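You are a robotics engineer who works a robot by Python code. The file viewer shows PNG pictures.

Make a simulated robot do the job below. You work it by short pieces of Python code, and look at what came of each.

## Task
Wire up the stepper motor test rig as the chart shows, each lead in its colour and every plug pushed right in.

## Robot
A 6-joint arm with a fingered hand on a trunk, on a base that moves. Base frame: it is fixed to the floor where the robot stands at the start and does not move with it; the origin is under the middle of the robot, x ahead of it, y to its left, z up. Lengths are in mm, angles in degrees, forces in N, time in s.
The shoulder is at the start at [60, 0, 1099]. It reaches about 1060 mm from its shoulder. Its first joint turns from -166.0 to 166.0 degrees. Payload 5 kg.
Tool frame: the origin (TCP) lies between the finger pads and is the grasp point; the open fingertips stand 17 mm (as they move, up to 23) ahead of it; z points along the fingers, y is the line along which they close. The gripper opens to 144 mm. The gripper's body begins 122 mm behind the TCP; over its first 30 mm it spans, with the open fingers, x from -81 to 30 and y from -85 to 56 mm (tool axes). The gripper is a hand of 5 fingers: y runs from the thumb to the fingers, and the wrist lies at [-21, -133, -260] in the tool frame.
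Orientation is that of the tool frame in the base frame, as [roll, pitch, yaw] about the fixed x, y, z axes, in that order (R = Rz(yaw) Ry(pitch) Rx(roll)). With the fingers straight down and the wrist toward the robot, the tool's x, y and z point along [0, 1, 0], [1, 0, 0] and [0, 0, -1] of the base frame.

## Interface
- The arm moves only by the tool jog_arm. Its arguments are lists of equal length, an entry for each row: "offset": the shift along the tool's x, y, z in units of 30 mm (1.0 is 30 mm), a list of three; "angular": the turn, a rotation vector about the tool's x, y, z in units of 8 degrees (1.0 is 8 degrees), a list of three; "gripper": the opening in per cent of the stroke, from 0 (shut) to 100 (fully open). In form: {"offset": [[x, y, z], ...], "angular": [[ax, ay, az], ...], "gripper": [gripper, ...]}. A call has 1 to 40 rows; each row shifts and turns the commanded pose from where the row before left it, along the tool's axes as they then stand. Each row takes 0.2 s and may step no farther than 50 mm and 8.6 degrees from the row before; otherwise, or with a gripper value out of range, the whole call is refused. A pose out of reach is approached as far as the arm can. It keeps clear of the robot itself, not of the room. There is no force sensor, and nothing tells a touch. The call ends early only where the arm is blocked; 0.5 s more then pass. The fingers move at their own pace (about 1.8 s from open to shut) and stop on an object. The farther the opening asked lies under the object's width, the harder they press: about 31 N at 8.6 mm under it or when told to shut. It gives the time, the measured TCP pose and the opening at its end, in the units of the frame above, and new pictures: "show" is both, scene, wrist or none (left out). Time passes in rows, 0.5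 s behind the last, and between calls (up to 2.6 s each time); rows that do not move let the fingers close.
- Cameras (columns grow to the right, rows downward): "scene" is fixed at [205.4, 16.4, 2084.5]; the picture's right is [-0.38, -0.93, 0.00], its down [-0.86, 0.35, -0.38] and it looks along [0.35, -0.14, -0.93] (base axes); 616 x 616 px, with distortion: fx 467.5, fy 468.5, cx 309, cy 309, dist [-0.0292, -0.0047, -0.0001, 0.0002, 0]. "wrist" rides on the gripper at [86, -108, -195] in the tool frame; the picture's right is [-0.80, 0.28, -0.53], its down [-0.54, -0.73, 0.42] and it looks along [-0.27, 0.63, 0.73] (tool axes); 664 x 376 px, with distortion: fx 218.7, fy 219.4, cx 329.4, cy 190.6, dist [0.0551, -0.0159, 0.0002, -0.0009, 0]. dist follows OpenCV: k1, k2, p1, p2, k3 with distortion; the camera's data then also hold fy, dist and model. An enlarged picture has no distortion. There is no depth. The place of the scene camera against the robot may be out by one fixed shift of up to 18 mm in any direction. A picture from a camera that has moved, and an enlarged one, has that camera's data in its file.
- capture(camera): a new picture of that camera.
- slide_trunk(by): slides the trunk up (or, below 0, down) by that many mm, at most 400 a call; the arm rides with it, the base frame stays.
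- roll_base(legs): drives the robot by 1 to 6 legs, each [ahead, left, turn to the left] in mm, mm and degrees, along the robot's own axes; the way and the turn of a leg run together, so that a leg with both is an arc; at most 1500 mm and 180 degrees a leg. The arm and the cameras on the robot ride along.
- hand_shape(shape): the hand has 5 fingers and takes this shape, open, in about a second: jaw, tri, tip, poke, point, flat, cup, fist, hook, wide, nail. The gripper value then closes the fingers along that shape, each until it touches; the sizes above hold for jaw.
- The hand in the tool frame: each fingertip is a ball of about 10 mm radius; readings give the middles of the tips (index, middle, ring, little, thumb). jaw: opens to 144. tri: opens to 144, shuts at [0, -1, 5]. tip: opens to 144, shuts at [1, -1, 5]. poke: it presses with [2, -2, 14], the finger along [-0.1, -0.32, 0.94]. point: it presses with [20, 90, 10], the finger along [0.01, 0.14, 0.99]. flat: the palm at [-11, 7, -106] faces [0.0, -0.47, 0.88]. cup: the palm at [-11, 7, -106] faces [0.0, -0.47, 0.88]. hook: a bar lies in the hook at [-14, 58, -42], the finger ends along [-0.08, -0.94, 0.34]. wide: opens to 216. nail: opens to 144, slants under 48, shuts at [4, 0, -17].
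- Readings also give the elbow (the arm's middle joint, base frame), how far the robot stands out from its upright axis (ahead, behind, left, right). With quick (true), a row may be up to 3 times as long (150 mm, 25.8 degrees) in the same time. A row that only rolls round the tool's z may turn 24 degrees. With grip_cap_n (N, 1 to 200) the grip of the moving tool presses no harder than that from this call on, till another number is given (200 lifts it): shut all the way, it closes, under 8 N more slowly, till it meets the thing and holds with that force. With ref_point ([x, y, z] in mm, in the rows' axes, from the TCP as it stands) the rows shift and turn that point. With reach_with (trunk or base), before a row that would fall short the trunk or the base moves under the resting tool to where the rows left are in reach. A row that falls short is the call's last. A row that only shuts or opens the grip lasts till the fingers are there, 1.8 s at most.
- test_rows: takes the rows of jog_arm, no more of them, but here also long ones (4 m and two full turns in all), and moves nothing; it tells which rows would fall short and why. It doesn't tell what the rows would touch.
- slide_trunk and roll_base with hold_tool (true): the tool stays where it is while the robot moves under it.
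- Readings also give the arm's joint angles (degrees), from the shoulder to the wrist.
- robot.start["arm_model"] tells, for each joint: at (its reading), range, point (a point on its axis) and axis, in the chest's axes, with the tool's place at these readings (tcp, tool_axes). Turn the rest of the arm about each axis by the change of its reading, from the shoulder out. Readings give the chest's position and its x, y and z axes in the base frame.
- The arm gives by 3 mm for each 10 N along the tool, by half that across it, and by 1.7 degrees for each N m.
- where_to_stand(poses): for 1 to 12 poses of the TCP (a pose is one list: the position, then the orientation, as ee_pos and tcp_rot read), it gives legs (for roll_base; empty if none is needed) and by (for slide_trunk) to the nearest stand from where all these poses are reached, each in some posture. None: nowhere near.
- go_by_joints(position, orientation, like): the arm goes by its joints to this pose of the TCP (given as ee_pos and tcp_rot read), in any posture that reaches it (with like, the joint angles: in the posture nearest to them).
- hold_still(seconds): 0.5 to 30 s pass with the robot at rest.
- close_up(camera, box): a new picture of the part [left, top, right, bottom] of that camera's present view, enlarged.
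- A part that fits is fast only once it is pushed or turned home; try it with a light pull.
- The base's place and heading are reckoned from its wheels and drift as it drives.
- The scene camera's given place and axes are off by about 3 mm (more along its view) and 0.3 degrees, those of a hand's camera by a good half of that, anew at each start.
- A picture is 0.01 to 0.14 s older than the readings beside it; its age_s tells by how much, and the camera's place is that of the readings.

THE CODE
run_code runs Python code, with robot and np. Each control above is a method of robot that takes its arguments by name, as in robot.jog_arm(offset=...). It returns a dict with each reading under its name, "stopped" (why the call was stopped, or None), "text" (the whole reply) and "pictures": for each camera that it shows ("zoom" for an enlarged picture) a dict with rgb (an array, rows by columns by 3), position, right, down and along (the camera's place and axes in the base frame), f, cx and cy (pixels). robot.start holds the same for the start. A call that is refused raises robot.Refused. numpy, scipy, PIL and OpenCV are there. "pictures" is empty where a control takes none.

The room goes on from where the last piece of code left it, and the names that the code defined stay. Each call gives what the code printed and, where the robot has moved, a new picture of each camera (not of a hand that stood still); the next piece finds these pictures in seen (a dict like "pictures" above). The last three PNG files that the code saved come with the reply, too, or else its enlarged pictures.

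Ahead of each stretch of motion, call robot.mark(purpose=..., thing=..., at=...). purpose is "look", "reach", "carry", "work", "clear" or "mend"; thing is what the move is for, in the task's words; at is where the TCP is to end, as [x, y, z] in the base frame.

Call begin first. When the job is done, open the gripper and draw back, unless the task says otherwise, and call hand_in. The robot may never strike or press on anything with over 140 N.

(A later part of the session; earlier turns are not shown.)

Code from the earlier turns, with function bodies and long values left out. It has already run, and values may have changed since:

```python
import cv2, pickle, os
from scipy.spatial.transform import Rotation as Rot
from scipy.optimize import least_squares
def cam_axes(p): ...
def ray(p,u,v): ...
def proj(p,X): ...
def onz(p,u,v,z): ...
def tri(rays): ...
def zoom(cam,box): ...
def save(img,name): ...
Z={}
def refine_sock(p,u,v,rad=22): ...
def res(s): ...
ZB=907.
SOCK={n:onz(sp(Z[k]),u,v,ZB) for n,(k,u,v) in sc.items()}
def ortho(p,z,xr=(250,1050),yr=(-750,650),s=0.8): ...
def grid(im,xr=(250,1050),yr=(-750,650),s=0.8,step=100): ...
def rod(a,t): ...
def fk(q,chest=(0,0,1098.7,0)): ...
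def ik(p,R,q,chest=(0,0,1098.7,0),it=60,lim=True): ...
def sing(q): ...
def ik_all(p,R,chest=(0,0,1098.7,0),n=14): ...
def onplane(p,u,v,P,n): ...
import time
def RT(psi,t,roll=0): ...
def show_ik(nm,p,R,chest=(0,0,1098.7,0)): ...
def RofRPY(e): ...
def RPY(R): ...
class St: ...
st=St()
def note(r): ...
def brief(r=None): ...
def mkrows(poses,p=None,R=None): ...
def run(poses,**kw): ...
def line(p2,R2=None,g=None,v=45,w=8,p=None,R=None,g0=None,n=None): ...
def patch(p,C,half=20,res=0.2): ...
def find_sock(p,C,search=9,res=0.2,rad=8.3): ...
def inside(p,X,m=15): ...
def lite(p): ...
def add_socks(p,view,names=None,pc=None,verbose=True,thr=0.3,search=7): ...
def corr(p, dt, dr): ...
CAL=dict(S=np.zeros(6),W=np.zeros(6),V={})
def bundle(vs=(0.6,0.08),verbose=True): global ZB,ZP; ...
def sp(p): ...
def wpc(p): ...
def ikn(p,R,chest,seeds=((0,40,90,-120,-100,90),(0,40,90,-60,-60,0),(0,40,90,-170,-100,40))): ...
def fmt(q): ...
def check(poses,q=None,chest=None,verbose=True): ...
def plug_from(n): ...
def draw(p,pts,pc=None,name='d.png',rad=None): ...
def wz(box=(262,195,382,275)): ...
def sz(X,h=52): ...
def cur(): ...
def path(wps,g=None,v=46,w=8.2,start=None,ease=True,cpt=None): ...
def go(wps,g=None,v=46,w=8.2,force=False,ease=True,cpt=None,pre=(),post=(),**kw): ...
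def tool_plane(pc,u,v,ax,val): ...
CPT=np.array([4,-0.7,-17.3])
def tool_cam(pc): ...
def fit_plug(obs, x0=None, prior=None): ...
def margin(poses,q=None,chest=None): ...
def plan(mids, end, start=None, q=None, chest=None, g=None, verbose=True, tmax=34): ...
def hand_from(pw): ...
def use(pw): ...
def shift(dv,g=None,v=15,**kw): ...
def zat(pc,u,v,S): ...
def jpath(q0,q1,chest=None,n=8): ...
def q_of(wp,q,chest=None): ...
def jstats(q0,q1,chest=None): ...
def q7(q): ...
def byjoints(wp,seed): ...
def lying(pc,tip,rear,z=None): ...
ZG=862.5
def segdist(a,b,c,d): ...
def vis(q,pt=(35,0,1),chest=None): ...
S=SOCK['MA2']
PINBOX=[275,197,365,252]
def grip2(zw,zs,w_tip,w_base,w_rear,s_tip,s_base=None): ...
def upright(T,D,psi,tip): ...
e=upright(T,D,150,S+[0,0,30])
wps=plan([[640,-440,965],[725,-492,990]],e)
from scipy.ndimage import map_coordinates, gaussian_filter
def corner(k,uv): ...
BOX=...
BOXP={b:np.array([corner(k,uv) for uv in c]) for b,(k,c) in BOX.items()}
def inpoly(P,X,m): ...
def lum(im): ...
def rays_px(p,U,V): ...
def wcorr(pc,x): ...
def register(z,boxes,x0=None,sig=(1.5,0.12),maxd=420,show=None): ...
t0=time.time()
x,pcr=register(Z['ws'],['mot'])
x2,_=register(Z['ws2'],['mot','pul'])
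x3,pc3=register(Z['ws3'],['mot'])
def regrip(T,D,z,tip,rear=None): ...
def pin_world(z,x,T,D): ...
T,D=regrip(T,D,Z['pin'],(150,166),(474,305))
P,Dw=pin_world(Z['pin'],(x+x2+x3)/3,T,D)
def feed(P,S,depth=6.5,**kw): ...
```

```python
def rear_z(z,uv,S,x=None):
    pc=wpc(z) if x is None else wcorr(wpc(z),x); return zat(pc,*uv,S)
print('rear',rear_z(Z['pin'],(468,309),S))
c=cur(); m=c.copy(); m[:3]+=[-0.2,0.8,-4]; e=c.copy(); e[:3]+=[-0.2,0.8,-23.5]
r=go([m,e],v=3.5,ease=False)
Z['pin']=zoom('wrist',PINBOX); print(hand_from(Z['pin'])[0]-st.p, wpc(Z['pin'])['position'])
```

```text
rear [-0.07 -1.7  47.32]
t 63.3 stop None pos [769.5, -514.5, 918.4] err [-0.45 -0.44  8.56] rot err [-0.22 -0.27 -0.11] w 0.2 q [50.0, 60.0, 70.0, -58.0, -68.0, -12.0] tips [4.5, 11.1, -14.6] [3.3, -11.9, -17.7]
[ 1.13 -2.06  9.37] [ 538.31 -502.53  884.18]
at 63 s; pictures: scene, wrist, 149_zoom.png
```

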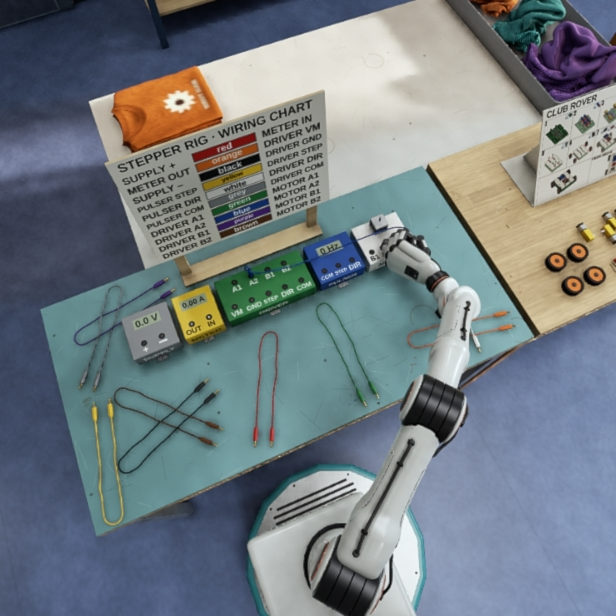

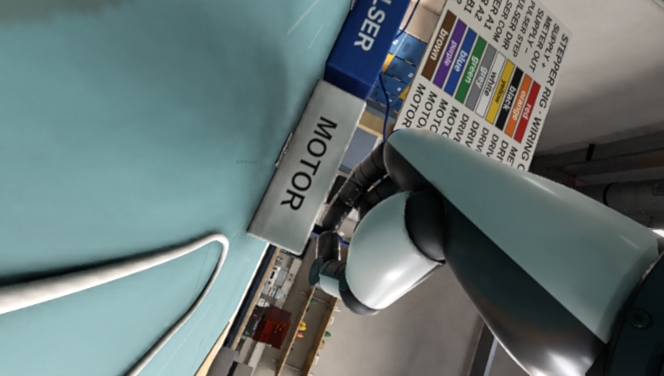

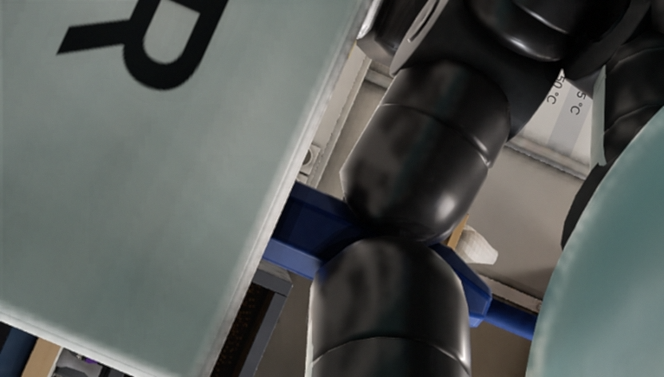

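```python
h=rear_z(Z['pin'],(485,311),S); print('rear',h)
def release(psi_back=None,up=10.5,extra=((60,30),(110,75)),dt=8,g=17,side=0):
    c=cur(); hh=np.array([np.cos(np.radians(c[3])),np.sin(np.radians(c[3])),0]); yy=np.cross(hh,[0,0,1])
    c1=c.copy(); c1[2]+=up+1.0; c0=c1.copy(); c0[2]-=1.5
    p0,_=path([c1],v=6,ease=False); p0+=[(p0[-1][0],p0[-1][1],st.g)]
    p1,_=path([c0],g=g,start=c1); p1+=[(p1[-1][0],p1[-1][1],g)]
    W=[c0+np.r_[22*hh+[0,0,2],0,0,0]]
    for i,(b,u) in enumerate(extra): W.append(c0+np.r_[b*hh+[0,0,u]+side*yy*(i+1)/len(extra),0,dt*(i==len(extra)-1),-c0[5]*(i==len(extra)-1)])
    p2,end=path(W,g=g,start=c0,v=32)
    ok,Q=check(p0+p1+p2,verbose=False); assert ok
    r=run(p0+p1+p2); st.psi,st.t,st.roll=end[3:]; return r
if h[2]<37.2:
    robot.mark(purpose='clear',thing='blue plug in MOTOR A2',at=[680,-465,995])
    r=release(up=10)
    Z['a']=zoom('wrist',[225,190,325,270]); Z['s1']=zoom('scene',[230,200,430,400])
```

```text
rear [-0.02 -0.55 36.23]
t 66.0 stop None pos [675.2, -458.5, 989.0] err [ 0.74  0.43 -2.86] rot err [ 0.24 -0.05 -0.25] w 24.7 q [53.0, 37.0, 96.0, -67.0, -67.0, -6.0] tips [4.4, 22.9, -15.8] [3.5, -23.8, -18.2]
at 66 s; pictures: scene, wrist, 152_zoom.png, 153_zoom.png
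```

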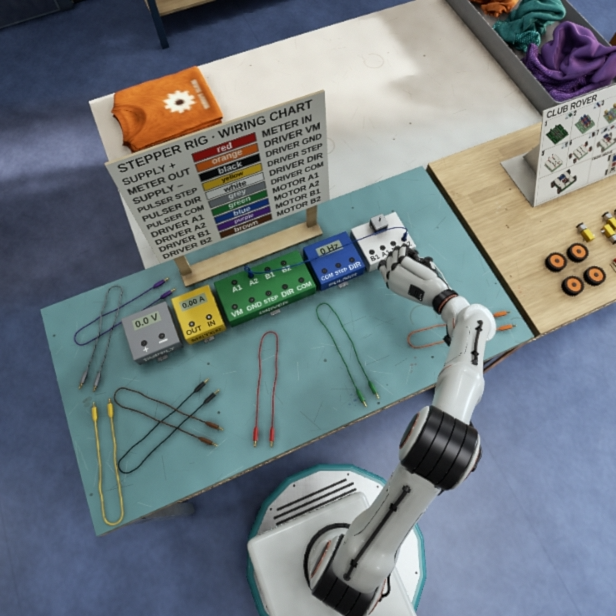

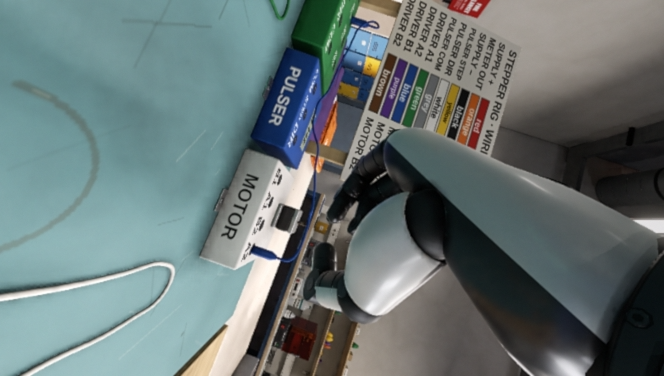

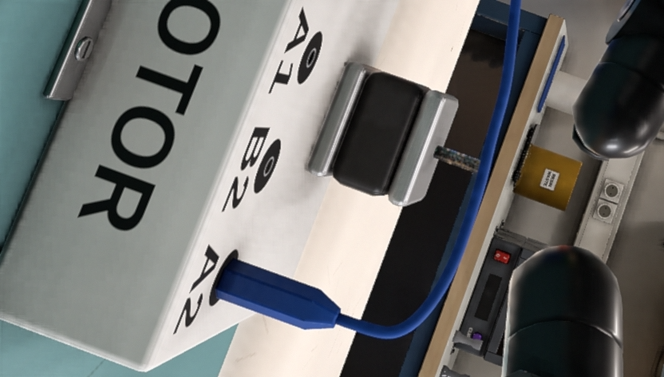

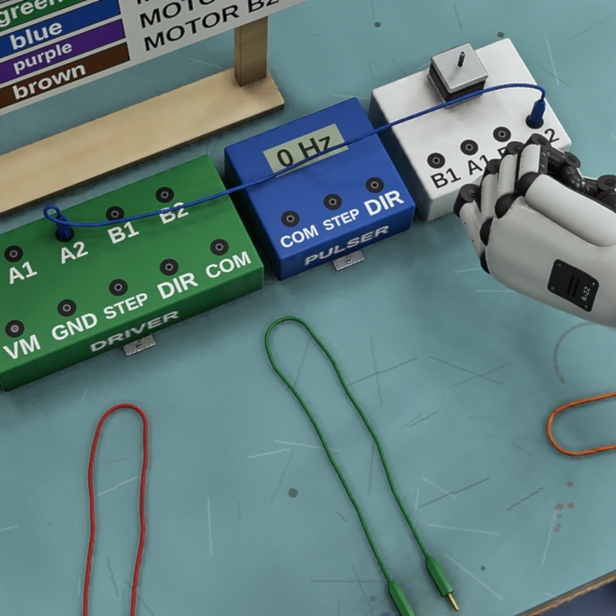

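```python
Z['s_bb2']=zoom('scene',[130,360,234,464]); print(np.abs(Z['s_bb2']['rgb'].astype(float)-Z['s_bb']['rgb']).mean())
A,d,ps=lying(sp(Z['s_bb2']),(554,410),(447,367))
def pick_plan(A,d,ps,mids,roll=-5,s=36.5,t=33,g=15.5,dpsi=0,z=None):
    G=A-s*d; z=z or ZG
    while ps-st.psi>200: ps-=360
    while ps-st.psi<-200: ps+=360
    hov=[G[0],G[1],z+38,ps+dpsi,t,roll]
    wps=plan(mids,hov,g=g)
    if wps is None: return None
    p1,_=path(wps,g=g); e=list(hov); e[2]=z
    m=list(hov); m[2]=z+7
    p2,_=path([m],g=g,start=hov,v=12,ease=False); p3,end=path([e],g=g,start=m,v=4,ease=False)
    ok,Q=check(p1+p2+p3); return (p1+p2+p3,end,G) if ok else None
def pick_run(pl,thing,close=True):
    poses,end,G=pl; robot.mark(purpose='reach',thing=thing,at=[float(v) for v in poses[-1][0]])
    last=poses[-1]; r=run(poses+([last,(last[0],last[1],0)] if close else []),grip_cap_n=30); st.psi,st.t,st.roll=end[3:]
    Z['hw']=wz((280,185,400,285)); return r
pl=pick_plan(A,d,ps,[[580,-250,1030],[500,60,990]])
```

```text
3.262115590037668
tip [451.95 155.47 854.5 ] psi 226.8 len 52.2
margin 21.6 rows 17 (1, 1) q end [ -17.   52.   74. -113. -128.  111.]
rows 22 ok True maxerr 0.0 min [ -17.   19.   73. -116. -128.   -0.] max [ 53.  56. 100. -72. -69. 111.] end [ -17.   56.   73. -116. -124.  107.] sing 79 maxstep 10
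at 66 s; pictures: 155_zoom.png
```

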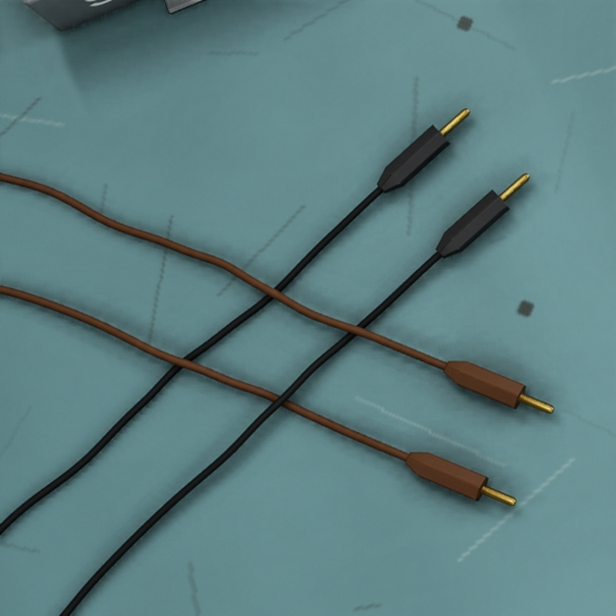

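```python
r=pick_run(pl,'brown lead, first plug')
```

```text
t 72.6 stop None pos [473.5, 181.1, 846.5] err [2.28 1.98 0.56] rot err [0.38 0.06 0.21] w 3.8 q [-17.0, 56.0, 73.0, -115.0, -124.0, 107.0] tips [4.5, 12.3, -16.6] [3.5, -13.0, -18.0]
at 73 s; pictures: scene, wrist, 157_zoom.png
```

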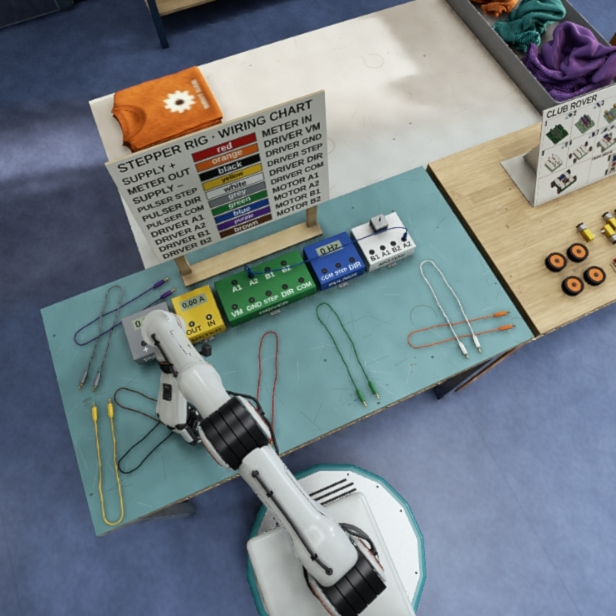

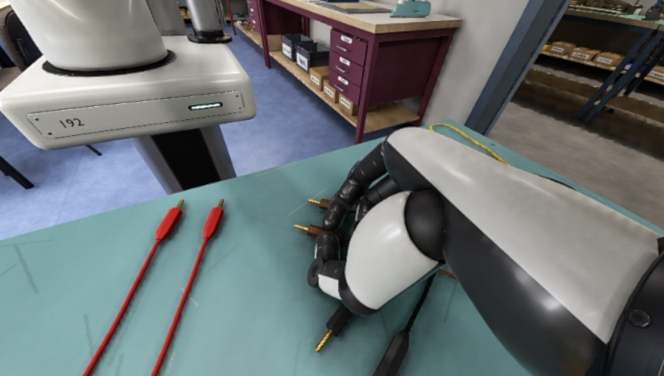

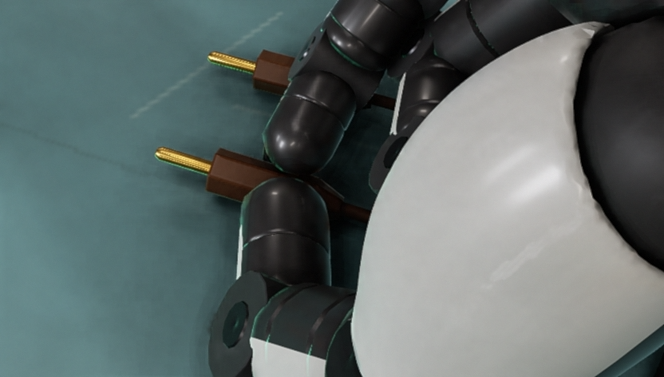

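```python
def lift_to(wps,v=38,up=14):
    c=cur(); u=c.copy(); u[2]+=up
    p1,_=path([u],v=7,ease=False); p2,end=path(wps,start=u,v=v)
    ok,Q=check(p1+p2); assert ok
    r=run(p1+p2); st.psi,st.t,st.roll=end[3:]; return r
def look2():
    Z['pin']=zoom('wrist',PINBOX); use(Z['pin']); Z['hs']=sz(st.mp+st.mR@np.array([30,0,0.]))
    print('nominal tip in scene',proj(sp(Z['hs']),st.mp+st.mR@np.array([37,-0.7,0.]))[0])
best=[]
for P_ in ([510,220,930],[530,250,970],[550,270,1020]):
    for ps_ in (230,215,200,185):
        for t_ in (25,10,-5,-20):
            q=q_of(P_+[ps_,t_,0],st.q)
            if q is not None: best.append((round(vis(q)),P_,ps_,t_))
print(sorted(best,key=lambda a:-a[0])[:14])
```

```text
[(55, [550, 270, 1020], 185, 25), (48, [550, 270, 1020], 185, 10), (46, [530, 250, 970], 185, 25), (46, [530, 250, 970], 185, 10), (43, [510, 220, 930], 185, 10), (35, [550, 270, 1020], 200, 25), (35, [550, 270, 1020], 200, -5), (33, [530, 250, 970], 200, -5), (32, [550, 270, 1020], 200, 10), (32, [550, 270, 1020], 185, -5), (30, [510, 220, 930], 200, -5), (30, [530, 250, 970], 185, -5), (29, [530, 250, 970], 200, 25), (29, [530, 250, 970], 200, 10)]
at 73 s; pictures: none, as the robot has not moved
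```

```python
robot.mark(purpose='carry',thing='brown lead, lifted clear of the black one, to MOTOR B2',at=[760,-476,917])
r=lift_to([[500,205,925,218,22,-2],[550,265,1020,198,-5,0]])
look2()
```

```text
rows 9 ok True maxerr 0.0 min [ -17.   22.   74. -116. -125.   90.] max [ -14.   55.   95. -115.  -79.  108.] end [ -15.   22.   95. -116.  -79.   90.] sing 81 maxstep 9
t 75.7 stop None pos [557.8, 267.4, 1004.7] err [2.79 0.04 1.59] rot err [-0.19  0.25 -0.11] w 2.5 q [-15.0, 22.0, 94.0, -116.0, -80.0, 90.0] tips [6.3, 11.3, -16.2] [3.5, -13.0, -18.0]
nominal tip in scene [321.58 318.01]
at 76 s; pictures: scene, wrist, 160_zoom.png, 161_zoom.png
```

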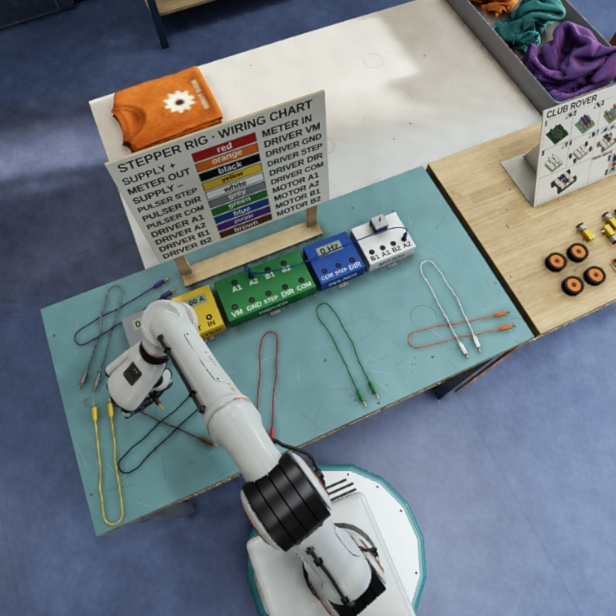

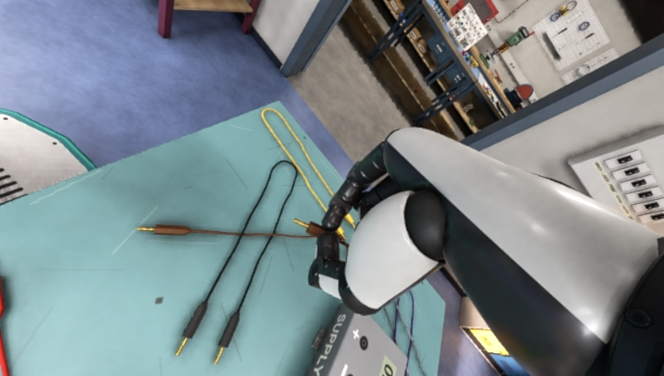

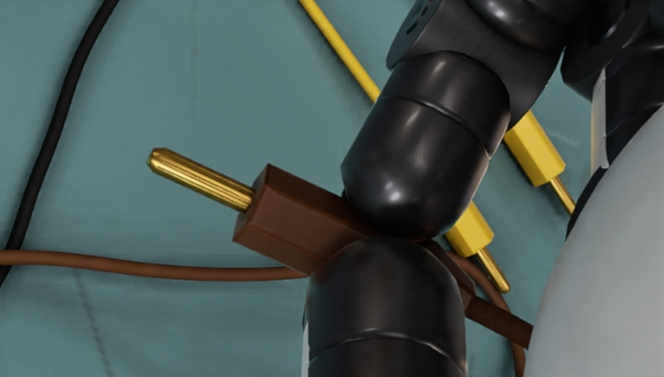

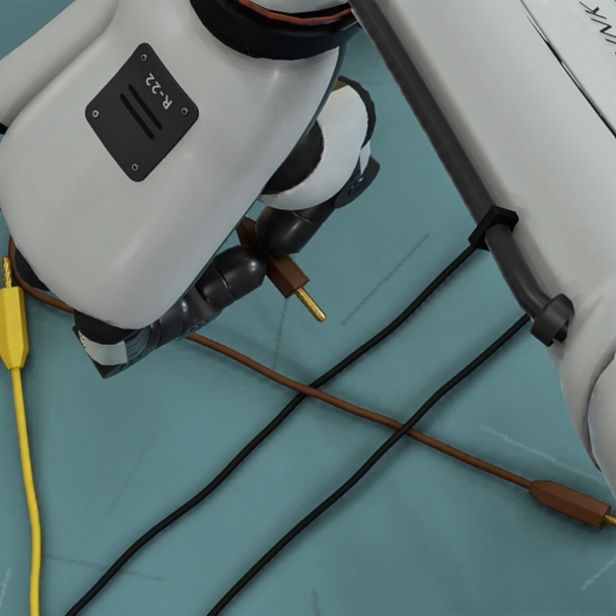

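```python
T,D=grip2(Z['pin'],Z['hs'],(149,156),(251,200),(468,305),(324,320),(299,290))
for top in ([660,300,1460,180,-70],[640,280,1470,185,-60],[620,280,1470,185,-45]):
    wps=[[590,285,1200,192,-35],top]
    check(path(wps)[0])
```

```text
tip [40.42 -1.74 -5.08] a 9.9 b -1.6 sd [0.39 0.86 1.58 2.25 1.24] cost 1.4 grip at s=38.0 axis pt [  3.01  -0.7  -11.58]
face angle 8.0
rows 12 ok True maxerr 0.0 min [ -24.   -5.   83. -141.  -77.   75.] max [ -15.   18.  100. -116.  -35.   88.] end [ -24.   -4.   83. -141.  -35.   80.] sing 58 maxstep 6
rows 12 ok True maxerr 0.0 min [ -18.   -4.   74. -130.  -77.   78.] max [ -15.   18.  100. -116.  -55.   88.] end [ -18.   -1.   74. -130.  -57.   88.] sing 83 maxstep 6
rows 12 ok True maxerr 0.0 min [ -18.   -0.   57. -127.  -81.   77.] max [ -15.   18.  102. -116.  -61.  111.] end [ -18.    7.   57. -127.  -81.  111.] sing 68 maxstep 10
at 76 s; pictures: none, as the robot has not moved
```

```python
r=go([[585,295,1200,192,-30],[585,300,1380,186,-50],[580,295,1480,185,-58]],v=32)
Z['s1']=zoom('scene',[60,330,260,530])
```

```text
t 79.5 stop None pos [595.9, 297.2, 1473.3] err [-0.77  0.04 -0.92] rot err [ 0.02 -0.2  -0.1 ] w 2.4 q [-23.0, -7.0, 77.0, -136.0, -58.0, 97.0] tips [5.2, 11.1, -16.0] [4.0, -12.2, -18.0]
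at 80 s; pictures: scene, wrist, 164_zoom.png
```

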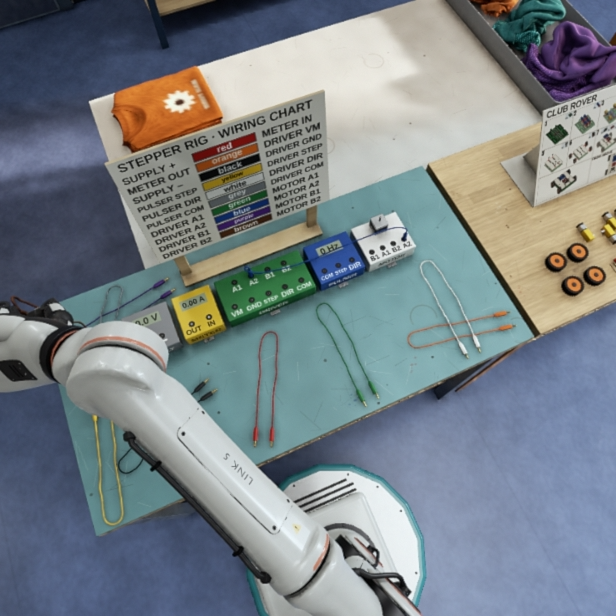

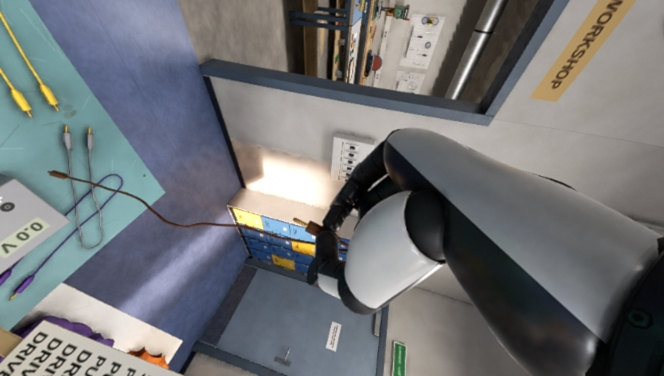

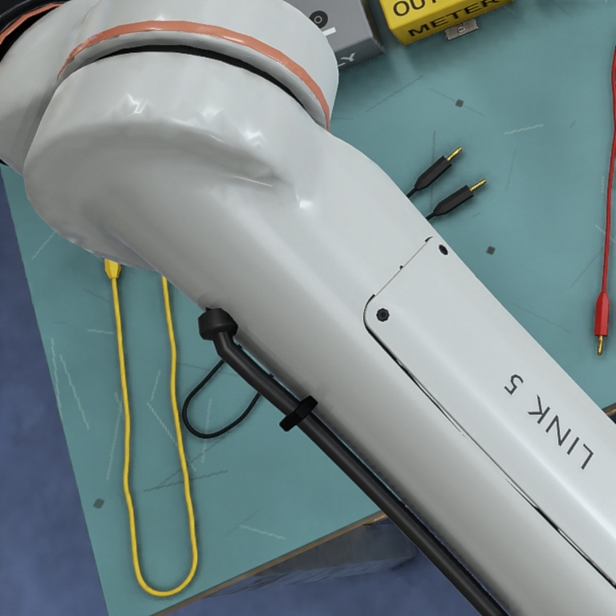

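```python
pw=wpc(seen['wrist'])
for z in (870,900,930): print(onz(pw,49,173,z))
wps=[[530,130,1490,182,-60],[480,-120,1490,176,-62],[460,-310,1485,170,-62]]
r=go(wps,v=36)
pw=wpc(zoom('wrist',[0,60,300,300]))
```

```text
[738.53 362.01 870.  ]
[722.36 353.08 900.  ]
[706.19 344.15 930.  ]
t 88.6 stop None pos [478.5, -313.7, 1476.1] err [ 1.49 -1.41 -4.31] rot err [-0.03 -0.2   0.1 ] w 2.8 q [66.0, 5.0, 67.0, -62.0, -129.0, 79.0] tips [5.2, 11.1, -16.0] [2.7, -11.3, -18.3]
at 89 s; pictures: scene, wrist, 167_zoom.png
```

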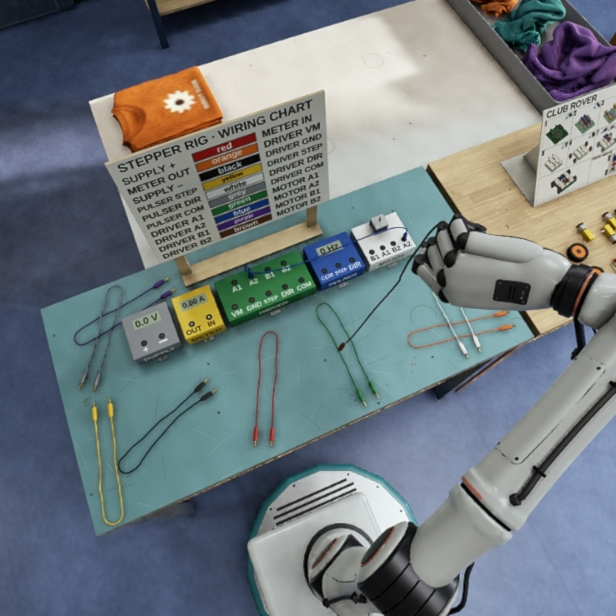

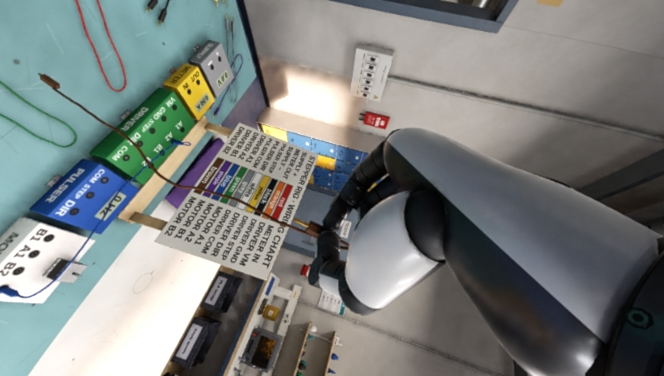

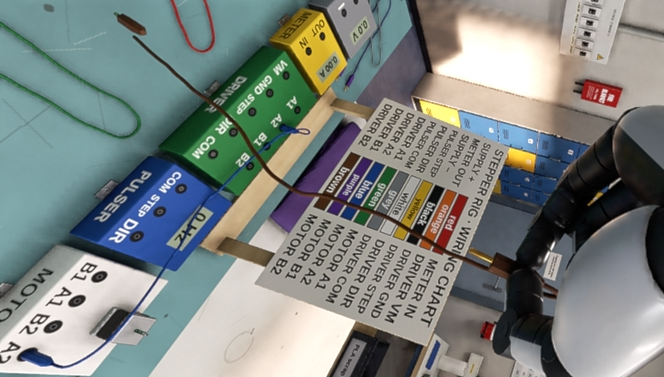

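```python
a=robot.capture(camera='scene'); b=robot.capture(camera='wrist'); print(a['text'],b['text'])
print(tri([ray(sp(seen['scene']),339,349),ray(wpc(seen['wrist']),39,74)]))
Z['s1']=zoom('scene',[290,220,480,410]); Z['a']=zoom('wrist',[0,30,260,250])
```

```text
taken taken
(array([ 510.42, -189.53,  952.26]), [np.float64(2.3085322656114458), np.float64(2.308532265611271)])
at 94 s; pictures: 171_zoom.png, 172_zoom.png
```

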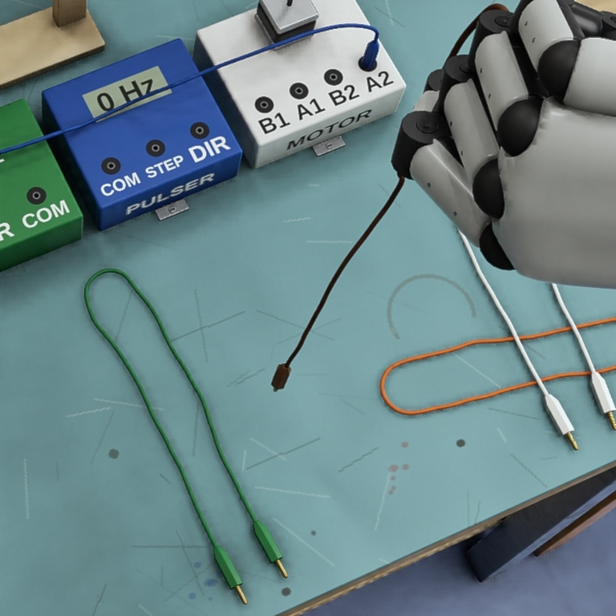

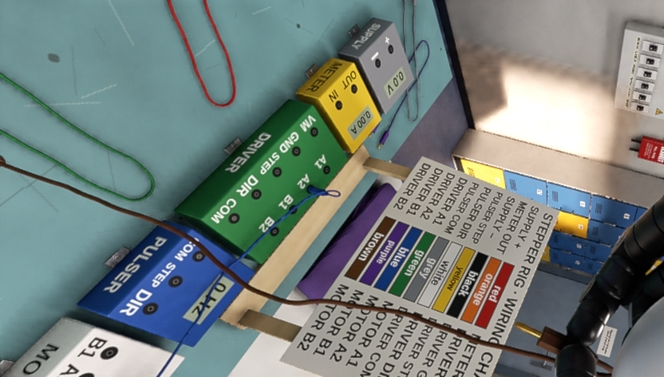

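```python
for uv in ((345,24),(320,27),(290,38),(260,50)): print(onz(sp(Z['s1']),*uv,953),end=' ')
S=SOCK['MB2']; print(S)
e=upright(T,D,148,S+[0,0,27]); f=e.copy(); f[:3]+=[-42,22,6]
wps=[[445,-330,1400,167,-63],[540,-385,1260,160,-69],[650,-425,1080,152,-76],f,e]
r=go(wps,v=40)
Z['pin']=zoom('wrist',PINBOX); Z['ws']=zoom('wrist',[235,135,335,255]); Z['s1']=zoom('scene',[290,200,490,400])
x,pcr=register(Z['ws'],['mot'])
```

```text
[ 780.   -486.62  953.  ] [ 785.55 -464.99  953.  ] [ 785.42 -435.83  953.  ] [ 784.39 -406.44  953.  ] [ 760.76 -475.48  899.55]
t 99.3 stop None pos [774.2, -478.3, 964.1] err [ 2.97  2.92 -1.44] rot err [-0.01  0.3  -0.02] w 0.8 q [47.0, 52.0, 82.0, -48.0, -69.0, -22.0] tips [5.2, 11.1, -16.0] [2.7, -11.3, -18.3]
reg [-0.25  1.   -0.14  0.1   0.04  0.01] sd [0.46 0.4  0.05] ['mot ncc 0.60']
at 100 s; pictures: scene, wrist, 174_zoom.png, 175_zoom.png, 176_zoom.png
```

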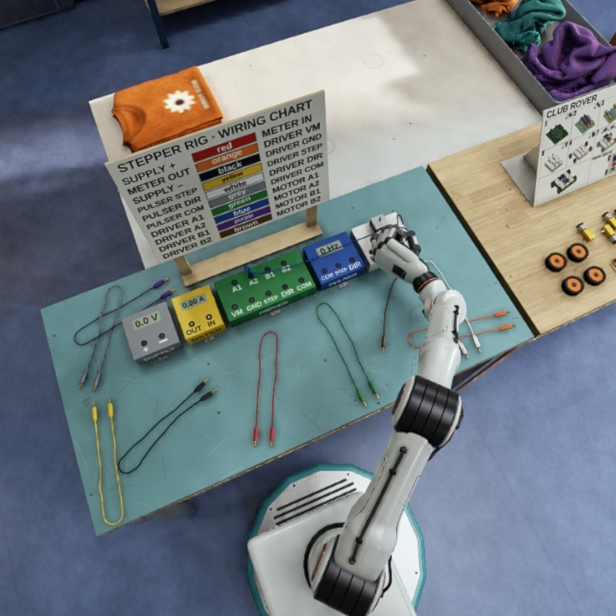

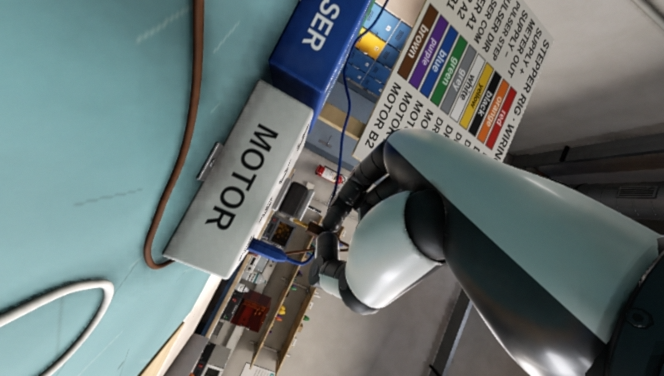

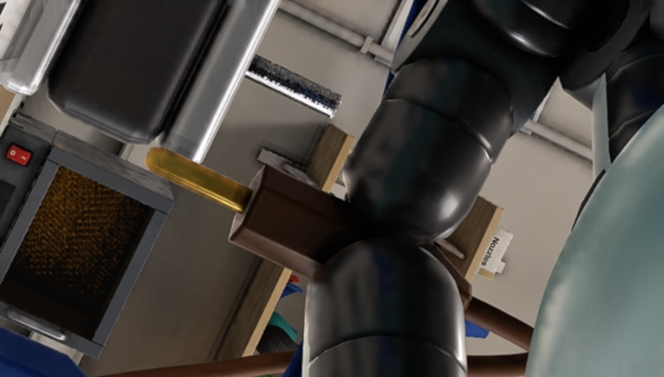

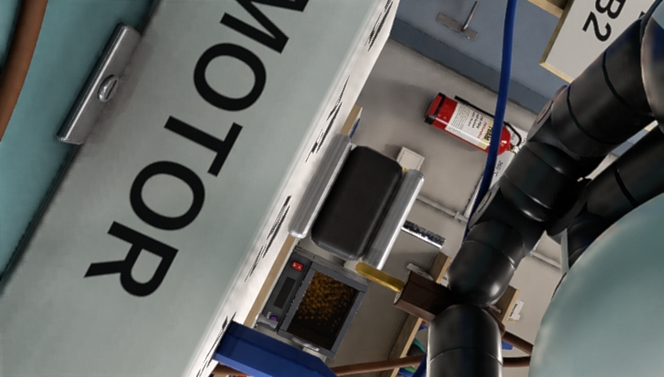

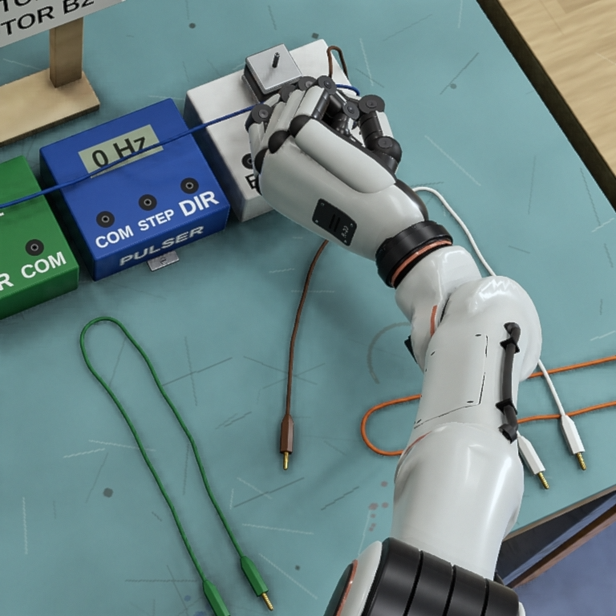

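```python
T,D=regrip(T,D,Z['pin'],(146,157),(467,303))
print('hand-cmd',hand_from(Z['pin'])[0]-st.p, Z['pin']['position'],Z['ws']['position'])
for xx in (np.zeros(6),x): P,Dw=pin_world(Z['pin'],xx,T,D); print(P-S,Dw)
Z['a']=zoom('wrist',[245,170,325,240])
pcx=wcorr(wpc(Z['a']),x)
im=draw(Z['a'],[SOCK['MB2'],SOCK['MA1'],SOCK['MA2'],P,np.r_[P[:2],ZB]],pcx,'d1.png'); print(proj(pcx,[SOCK['MB2'],SOCK['MA1'],np.r_[P[:2],ZB]]))
```

```text
T [40.69 -2.05 -4.84] a 10.0 b -2.0
hand-cmd [ 3.85 -0.38  0.03] [ 543.3 -462.8  910.7] [ 543.4 -462.8  910.7]
[ 3.94 -0.79 26.68] [ 0.   -0.01 -1.  ]
[ 3.7   0.22 26.36] [-0.   -0.01 -1.  ]
[[236.34 207.96]
 [326.98  29.57]
 [238.59 206.04]]
at 100 s; pictures: d1.png
```

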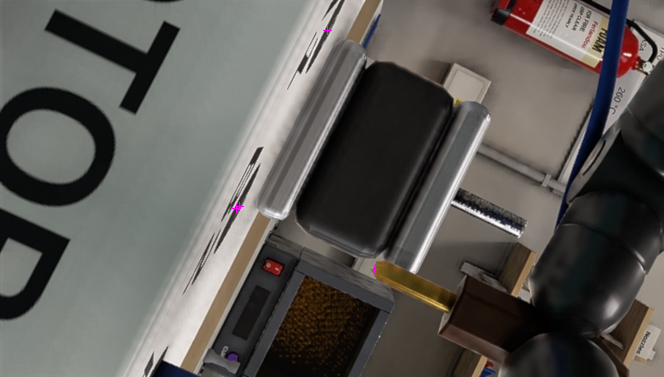

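```python
ROWN=np.array([np.cos(np.radians(1.65)),np.sin(np.radians(1.65)),0]); ROWY=np.array([-ROWN[1],ROWN[0],0])
FRONT={b:dict(n0=np.mean(BOXP[b][2:]@ROWN[:2]),y=np.sort(BOXP[b][2:]@ROWY[:2])) for b in BOXP}
print({b:round(FRONT[b]['n0'],1) for b in FRONT},[round(SOCK[n]@ROWN,1) for n in ['S+','MIN','VM','COM','PDIR','MA2']])
def face_img(pc,rgb,b,n0,res=0.4):
    y0,y1=FRONT[b]['y']; ys=np.arange(y1+4,y0-4,-res); zs=np.arange(ZB+3,ZB-53,-res); Y,Zz=np.meshgrid(ys,zs)
    X=n0*ROWN+Y.ravel()[:,None]*ROWY+Zz.ravel()[:,None]*np.array([0,0,1.]); uv=proj(pc,X).astype(np.float32)
    return cv2.remap(rgb,uv[:,0].reshape(Y.shape),uv[:,1].reshape(Y.shape),cv2.INTER_LINEAR)
def wv(z,v): c=CAL['W']+CAL['V'][v]; return corr(z,c[:3],c[3:])
WREF={'sup':(Z['w2_sup'],wv(Z['w2_sup'],'w2')),'met':(Z['w2_sup'],wv(Z['w2_sup'],'w2')),'drv':(Z['w2_drv'],wv(Z['w2_drv'],'w2')),'pul':(Z['w_mot'],wv(Z['w_mot'],'w1')),'mot':(Z['w_mot'],wv(Z['w_mot'],'w1'))}
rows=[]
for b in BOXP:
    sc_=[]; ns=np.arange(-5,3,0.1)+FRONT[b]['n0']
    for n0 in ns:
        a=lum(face_img(sp(Z[BOX[b][0]]),Z[BOX[b][0]]['rgb'],b,n0))[25:-30,40:-40]; c=lum(face_img(WREF[b][1],WREF[b][0]['rgb'],b,n0))[25:-30,40:-40]
        a=a-gaussian_filter(a,15);c=c-gaussian_filter(c,15); sc_.append(np.corrcoef(a.ravel(),c.ravel())[0,1])
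    FRONT[b]['n']=ns[np.argmax(sc_)]; print(b,round(FRONT[b]['n'],2),round(max(sc_),2))
    im=np.vstack([face_img(sp(Z[BOX[b][0]]),Z[BOX[b][0]]['rgb'],b,FRONT[b]['n']),face_img(WREF[b][1],WREF[b][0]['rgb'],b,FRONT[b]['n'])]); rows.append(im)
save(cv2.resize(np.hstack(rows),None,fx=0.55,fy=0.55,interpolation=cv2.INTER_AREA),'d1.png')
```

```text
{'sup': np.float64(711.6), 'met': np.float64(711.1), 'drv': np.float64(711.8), 'pul': np.float64(713.2), 'mot': np.float64(712.3)} [np.float64(747.2), np.float64(747.0), np.float64(746.9), np.float64(746.7), np.float64(746.8), np.float64(746.7)]
sup 711.7 0.99
met 711.78 0.98
drv 711.45 0.99
pul 711.46 0.99
mot 711.39 0.98
at 100 s; pictures: d1.png
```

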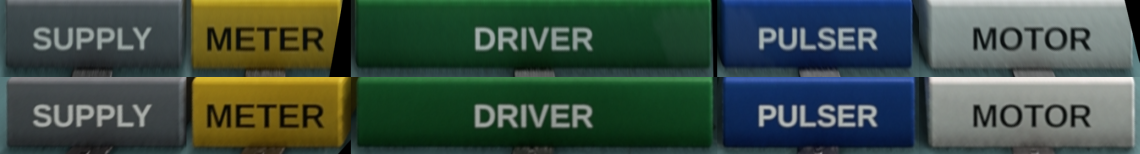

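```python
FREF={}
for b in BOXP:
    y0,y1=FRONT[b]['y']; res=0.5; ys=np.arange(y1-2.5,y0+2.5,-res); zs=np.arange(ZB-6,ZB-42,-res); Y,Zz=np.meshgrid(ys,zs)
    X=FRONT[b]['n']*ROWN+Y.ravel()[:,None]*ROWY+Zz.ravel()[:,None]*np.array([0,0,1.])
    def samp(pc,rgb):
        uv=proj(pc,X); return map_coordinates(lum(rgb),[uv[:,1],uv[:,0]],order=1,mode='nearest').reshape(Y.shape)
    FREF[b]=(X,Y.shape,0.5*samp(sp(Z[BOX[b][0]]),Z[BOX[b][0]]['rgb'])+0.5*samp(WREF[b][1],WREF[b][0]['rgb']))
def reg_face(z,boxes,x0=None,sig=(2.0,0.12),maxd=330,verbose=True):
    pc=wpc(z); h,w=z['rgb'].shape[:2]; x=np.zeros(6) if x0 is None else np.array(x0,float); xp=x.copy(); L0=lum(z['rgb']); info=[]
    for blur in (5,2.5,1.3):
        items=[]
        for b in boxes:
            X,sh,ref=FREF[b]; q=wcorr(pc,x); uv=proj(q,X); dd=(X-q['position'])@q['along']
            m=((uv[:,0]>6)&(uv[:,0]<w-6)&(uv[:,1]>6)&(uv[:,1]<h-6)&(dd>20)&(np.linalg.norm(X-q['position'],axis=1)<maxd)).reshape(sh)
            if m.sum()<1500: continue
            wt=gaussian_filter(m*1.,blur)+1e-6; wt2=gaussian_filter(m*1.,18)+1e-6
            def sm(a,m=m,wt=wt,wt2=wt2): return (gaussian_filter(a*m,blur)/wt-gaussian_filter(a*m,18)/wt2)[m]
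            items.append((b,X,sh,sm,sm(ref)))
        if not items: print('no face in view'); return None
        def f(x,rep=False):
            out=[]; q=wcorr(pc,x)
            for b,X,sh,sm,ref in items:
                uv=proj(q,X); obs=sm(map_coordinates(L0,[uv[:,1],uv[:,0]],order=1,mode='nearest').reshape(sh)); wv_=np.ones(len(ref))
                for it in range(2):
                    k=(ref*obs*wv_**2).sum()/(ref*ref*wv_**2).sum(); k=max(k,0.2); e=obs/k-ref; wv_=1/np.sqrt(1+(e/0.1)**2)
                out.append((e*wv_)[::2]/0.08/(blur*2.5))
                if rep: info.append('%s ncc %.2f'%(b,np.corrcoef(ref,obs)[0,1]))
            return np.concatenate(out+[(x[:3]-xp[:3])/sig[0],(x[3:]-xp[3:])/sig[1]])
        s=least_squares(lambda y:f(y-10),x+10,diff_step=1e-3*np.array([5,5,5,1,1,1]),max_nfev=12); x=s.x-10
    f(x,True); sd=np.sqrt(np.diag(np.linalg.inv(s.jac.T@s.jac)))
    if verbose: print('face',x,'sd',sd[:3],info)
    return x
print('check on the earlier view',x2); reg_face(Z['ws2'],['mot','pul'])
Z['wf']=zoom('wrist',[150,0,370,290]); xf=reg_face(Z['wf'],['mot','pul'])
P,Dw=pin_world(Z['pin'],xf,T,D); print(P-S)
```

```text
check on the earlier view [-0.19 -0.61  0.19  0.18  0.03 -0.01]
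face [-0.21 -0.83  0.92  0.02  0.2   0.01] sd [0.2  0.33 0.14] ['mot ncc 0.96', 'pul ncc 0.85']
face [-0.47  1.06  0.62  0.09  0.23 -0.04] sd [0.1  0.15 0.11] ['mot ncc 0.97', 'pul ncc 0.99']
[ 3.52  0.09 26.39]
at 100 s; pictures: 179_zoom.png
```

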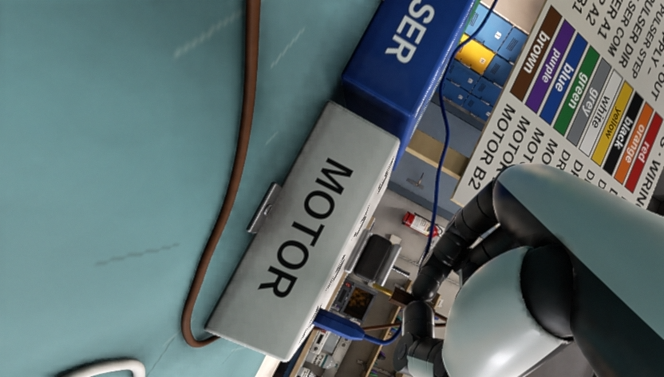

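```python
robot.mark(purpose='work',thing='push the brown plug into MOTOR B2',at=[768,-481,920])
r=feed(P,S,depth=7)
Z['pin']=zoom('wrist',PINBOX); Z['wf']=zoom('wrist',[150,0,370,290]); xf=reg_face(Z['wf'],['mot','pul'])
P,Dw=pin_world(Z['pin'],xf,T,D); print('nominal tip',P-S,'hand-cmd',hand_from(Z['pin'])[0]-st.p)
```

```text
t 101.6 stop None pos [770.3, -482.4, 937.2] err [ 2.59 -1.09  5.05] rot err [-0.19 -0.2   0.27] w 0.2 q [48.0, 56.0, 80.0, -47.0, -71.0, -24.0] tips [5.2, 11.1, -16.0] [1.9, -12.1, -16.8]
face [-0.07 -0.47  1.07  0.11  0.25  0.03] sd [0.09 0.11 0.1 ] ['mot ncc 0.97', 'pul ncc 0.99']
nominal tip [-1.   -2.89 -1.73] hand-cmd [ 2.31 -1.92  4.98]
at 102 s; pictures: scene, wrist, 181_zoom.png, 182_zoom.png
```

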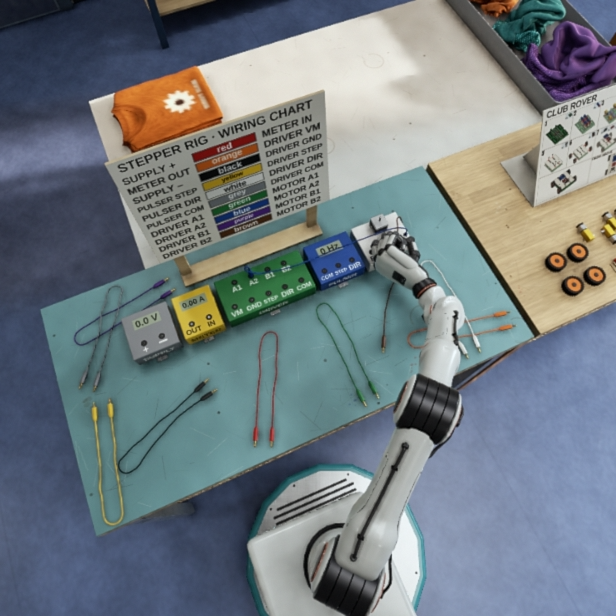

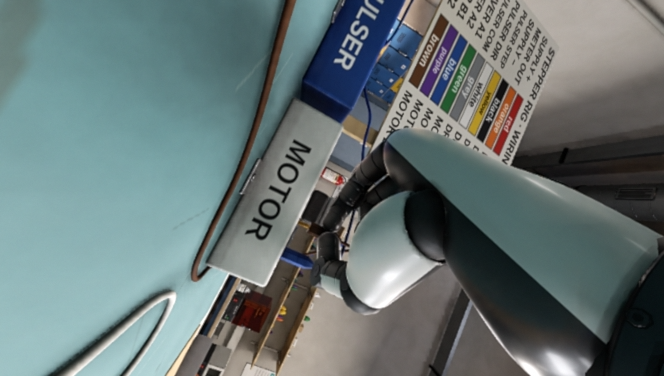

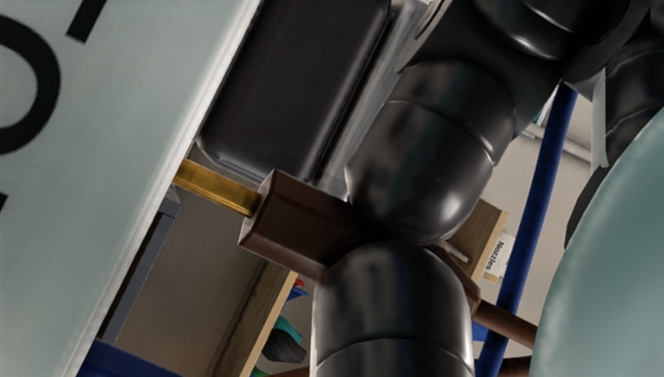

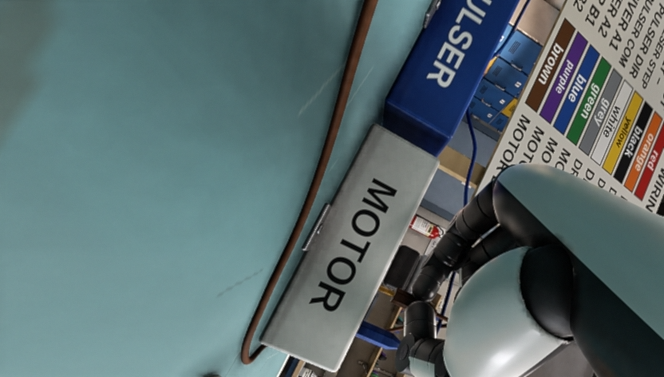

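```python
robot.mark(purpose='mend',thing='brown plug onto MOTOR B2',at=[769,-479,942])
c=cur(); a=c.copy(); a[2]+=8; b=a.copy(); b[:3]+=[1.0,2.7,1.5]
r=go([a,b],v=5,ease=False)
def where(boxes,T,D,S,box=(150,0,370,290)):
    Z['pin']=zoom('wrist',PINBOX); Z['wf']=zoom('wrist',box); xf=reg_face(Z['wf'],boxes)
    P,Dw=pin_world(Z['pin'],xf,T,D); use(Z['pin']); print('tip - socket',P-S,'dir',Dw,'hand-cmd',hand_from(Z['pin'])[0]-st.p,'expect px',proj(tool_cam(wpc(Z['pin'])),[T,T-16*D,T-52*D]).round().tolist()); st.xf=xf
    return P
P=where(['mot','pul'],T,D,S)
```

```text
t 103.3 stop None pos [769.9, -478.6, 942.9] err [1.19 0.01 1.25] rot err [-0.06 -0.05  0.17] w 0.2 q [47.0, 54.0, 82.0, -47.0, -70.0, -24.0] tips [5.0, 10.1, -16.4] [3.0, -12.0, -16.7]
face [-0.69 -1.53 -0.6   0.05  0.25  0.07] sd [0.09 0.11 0.11] ['mot ncc 0.97', 'pul ncc 0.99']
tip - socket [-0.86  0.36  3.3 ] dir [-0.01 -0.01 -1.  ] hand-cmd [ 2.27 -0.65  2.07] expect px [[146.0, 157.0], [247.0, 203.0], [467.0, 303.0]]
at 103 s; pictures: scene, wrist, 185_zoom.png, 186_zoom.png
```

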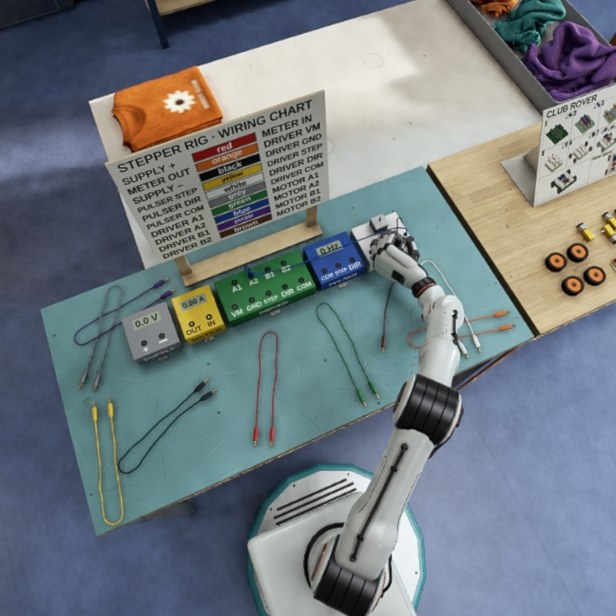

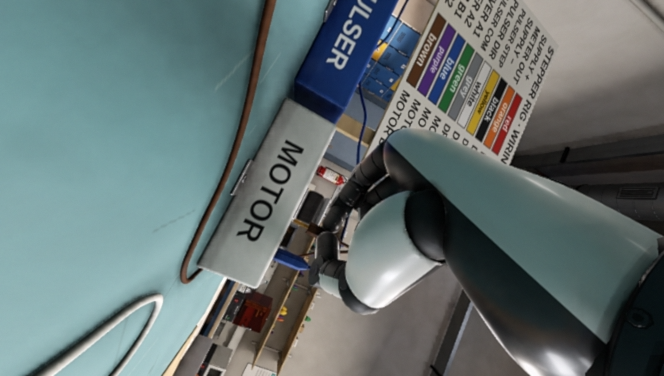

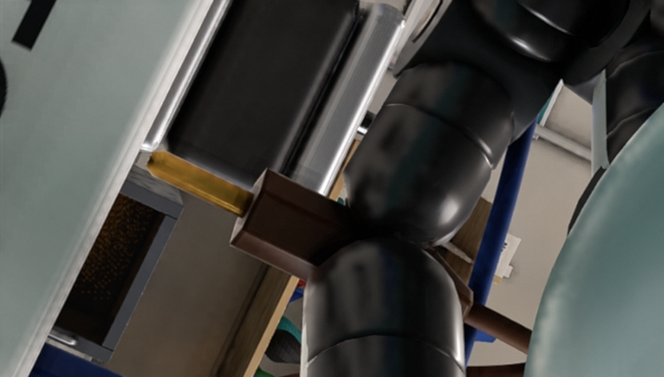

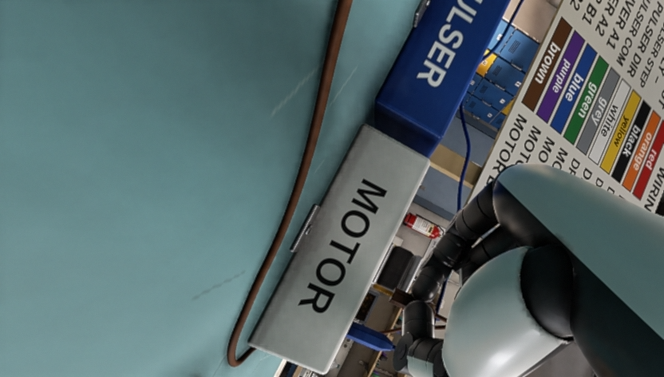

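```python
T,D=regrip(T,D,Z['pin'],(148,161),(468,308)); P,_=pin_world(Z['pin'],st.xf,T,D); print(P-S)
def feed2(P,S,depth=6.5):
    dv=S-P; c=cur(); m=c.copy(); m[:3]+=dv*[1,1,0]+[0,0,min(0,dv[2]+2.5)]; e=c.copy(); e[:3]+=dv+[0,0,-depth]
    p2,_=path([m],v=3.5,ease=False); p3,_=path([e],start=m,v=3,ease=False)
    return run(p2+p3)
robot.mark(purpose='work',thing='push the brown plug into MOTOR B2',at=[769,-479,920])
r=feed2(P,S)
P=where(['mot','pul'],T,D,S)
```

```text
T [40.16 -2.39 -4.78] a 10.0 b -1.8
[-0.92 -0.02  3.8 ]
t 104.6 stop None pos [770.8, -477.5, 938.8] err [1.17 1.09 7.45] rot err [-0.08 -0.3   0.15] w 0.2 q [47.0, 55.0, 81.0, -46.0, -71.0, -24.0] tips [7.5, 10.3, -14.8] [3.0, -12.0, -16.7]
face [ 0.59 -0.42  1.33  0.05  0.21  0.02] sd [0.08 0.11 0.1 ] ['mot ncc 0.97', 'pul ncc 0.99']
tip - socket [-0.11  0.55 -2.  ] dir [-0. -0. -1.] hand-cmd [ 0.75 -0.95  4.54] expect px [[148.0, 161.0], [249.0, 208.0], [469.0, 308.0]]
at 105 s; pictures: scene, wrist, 189_zoom.png, 190_zoom.png
```

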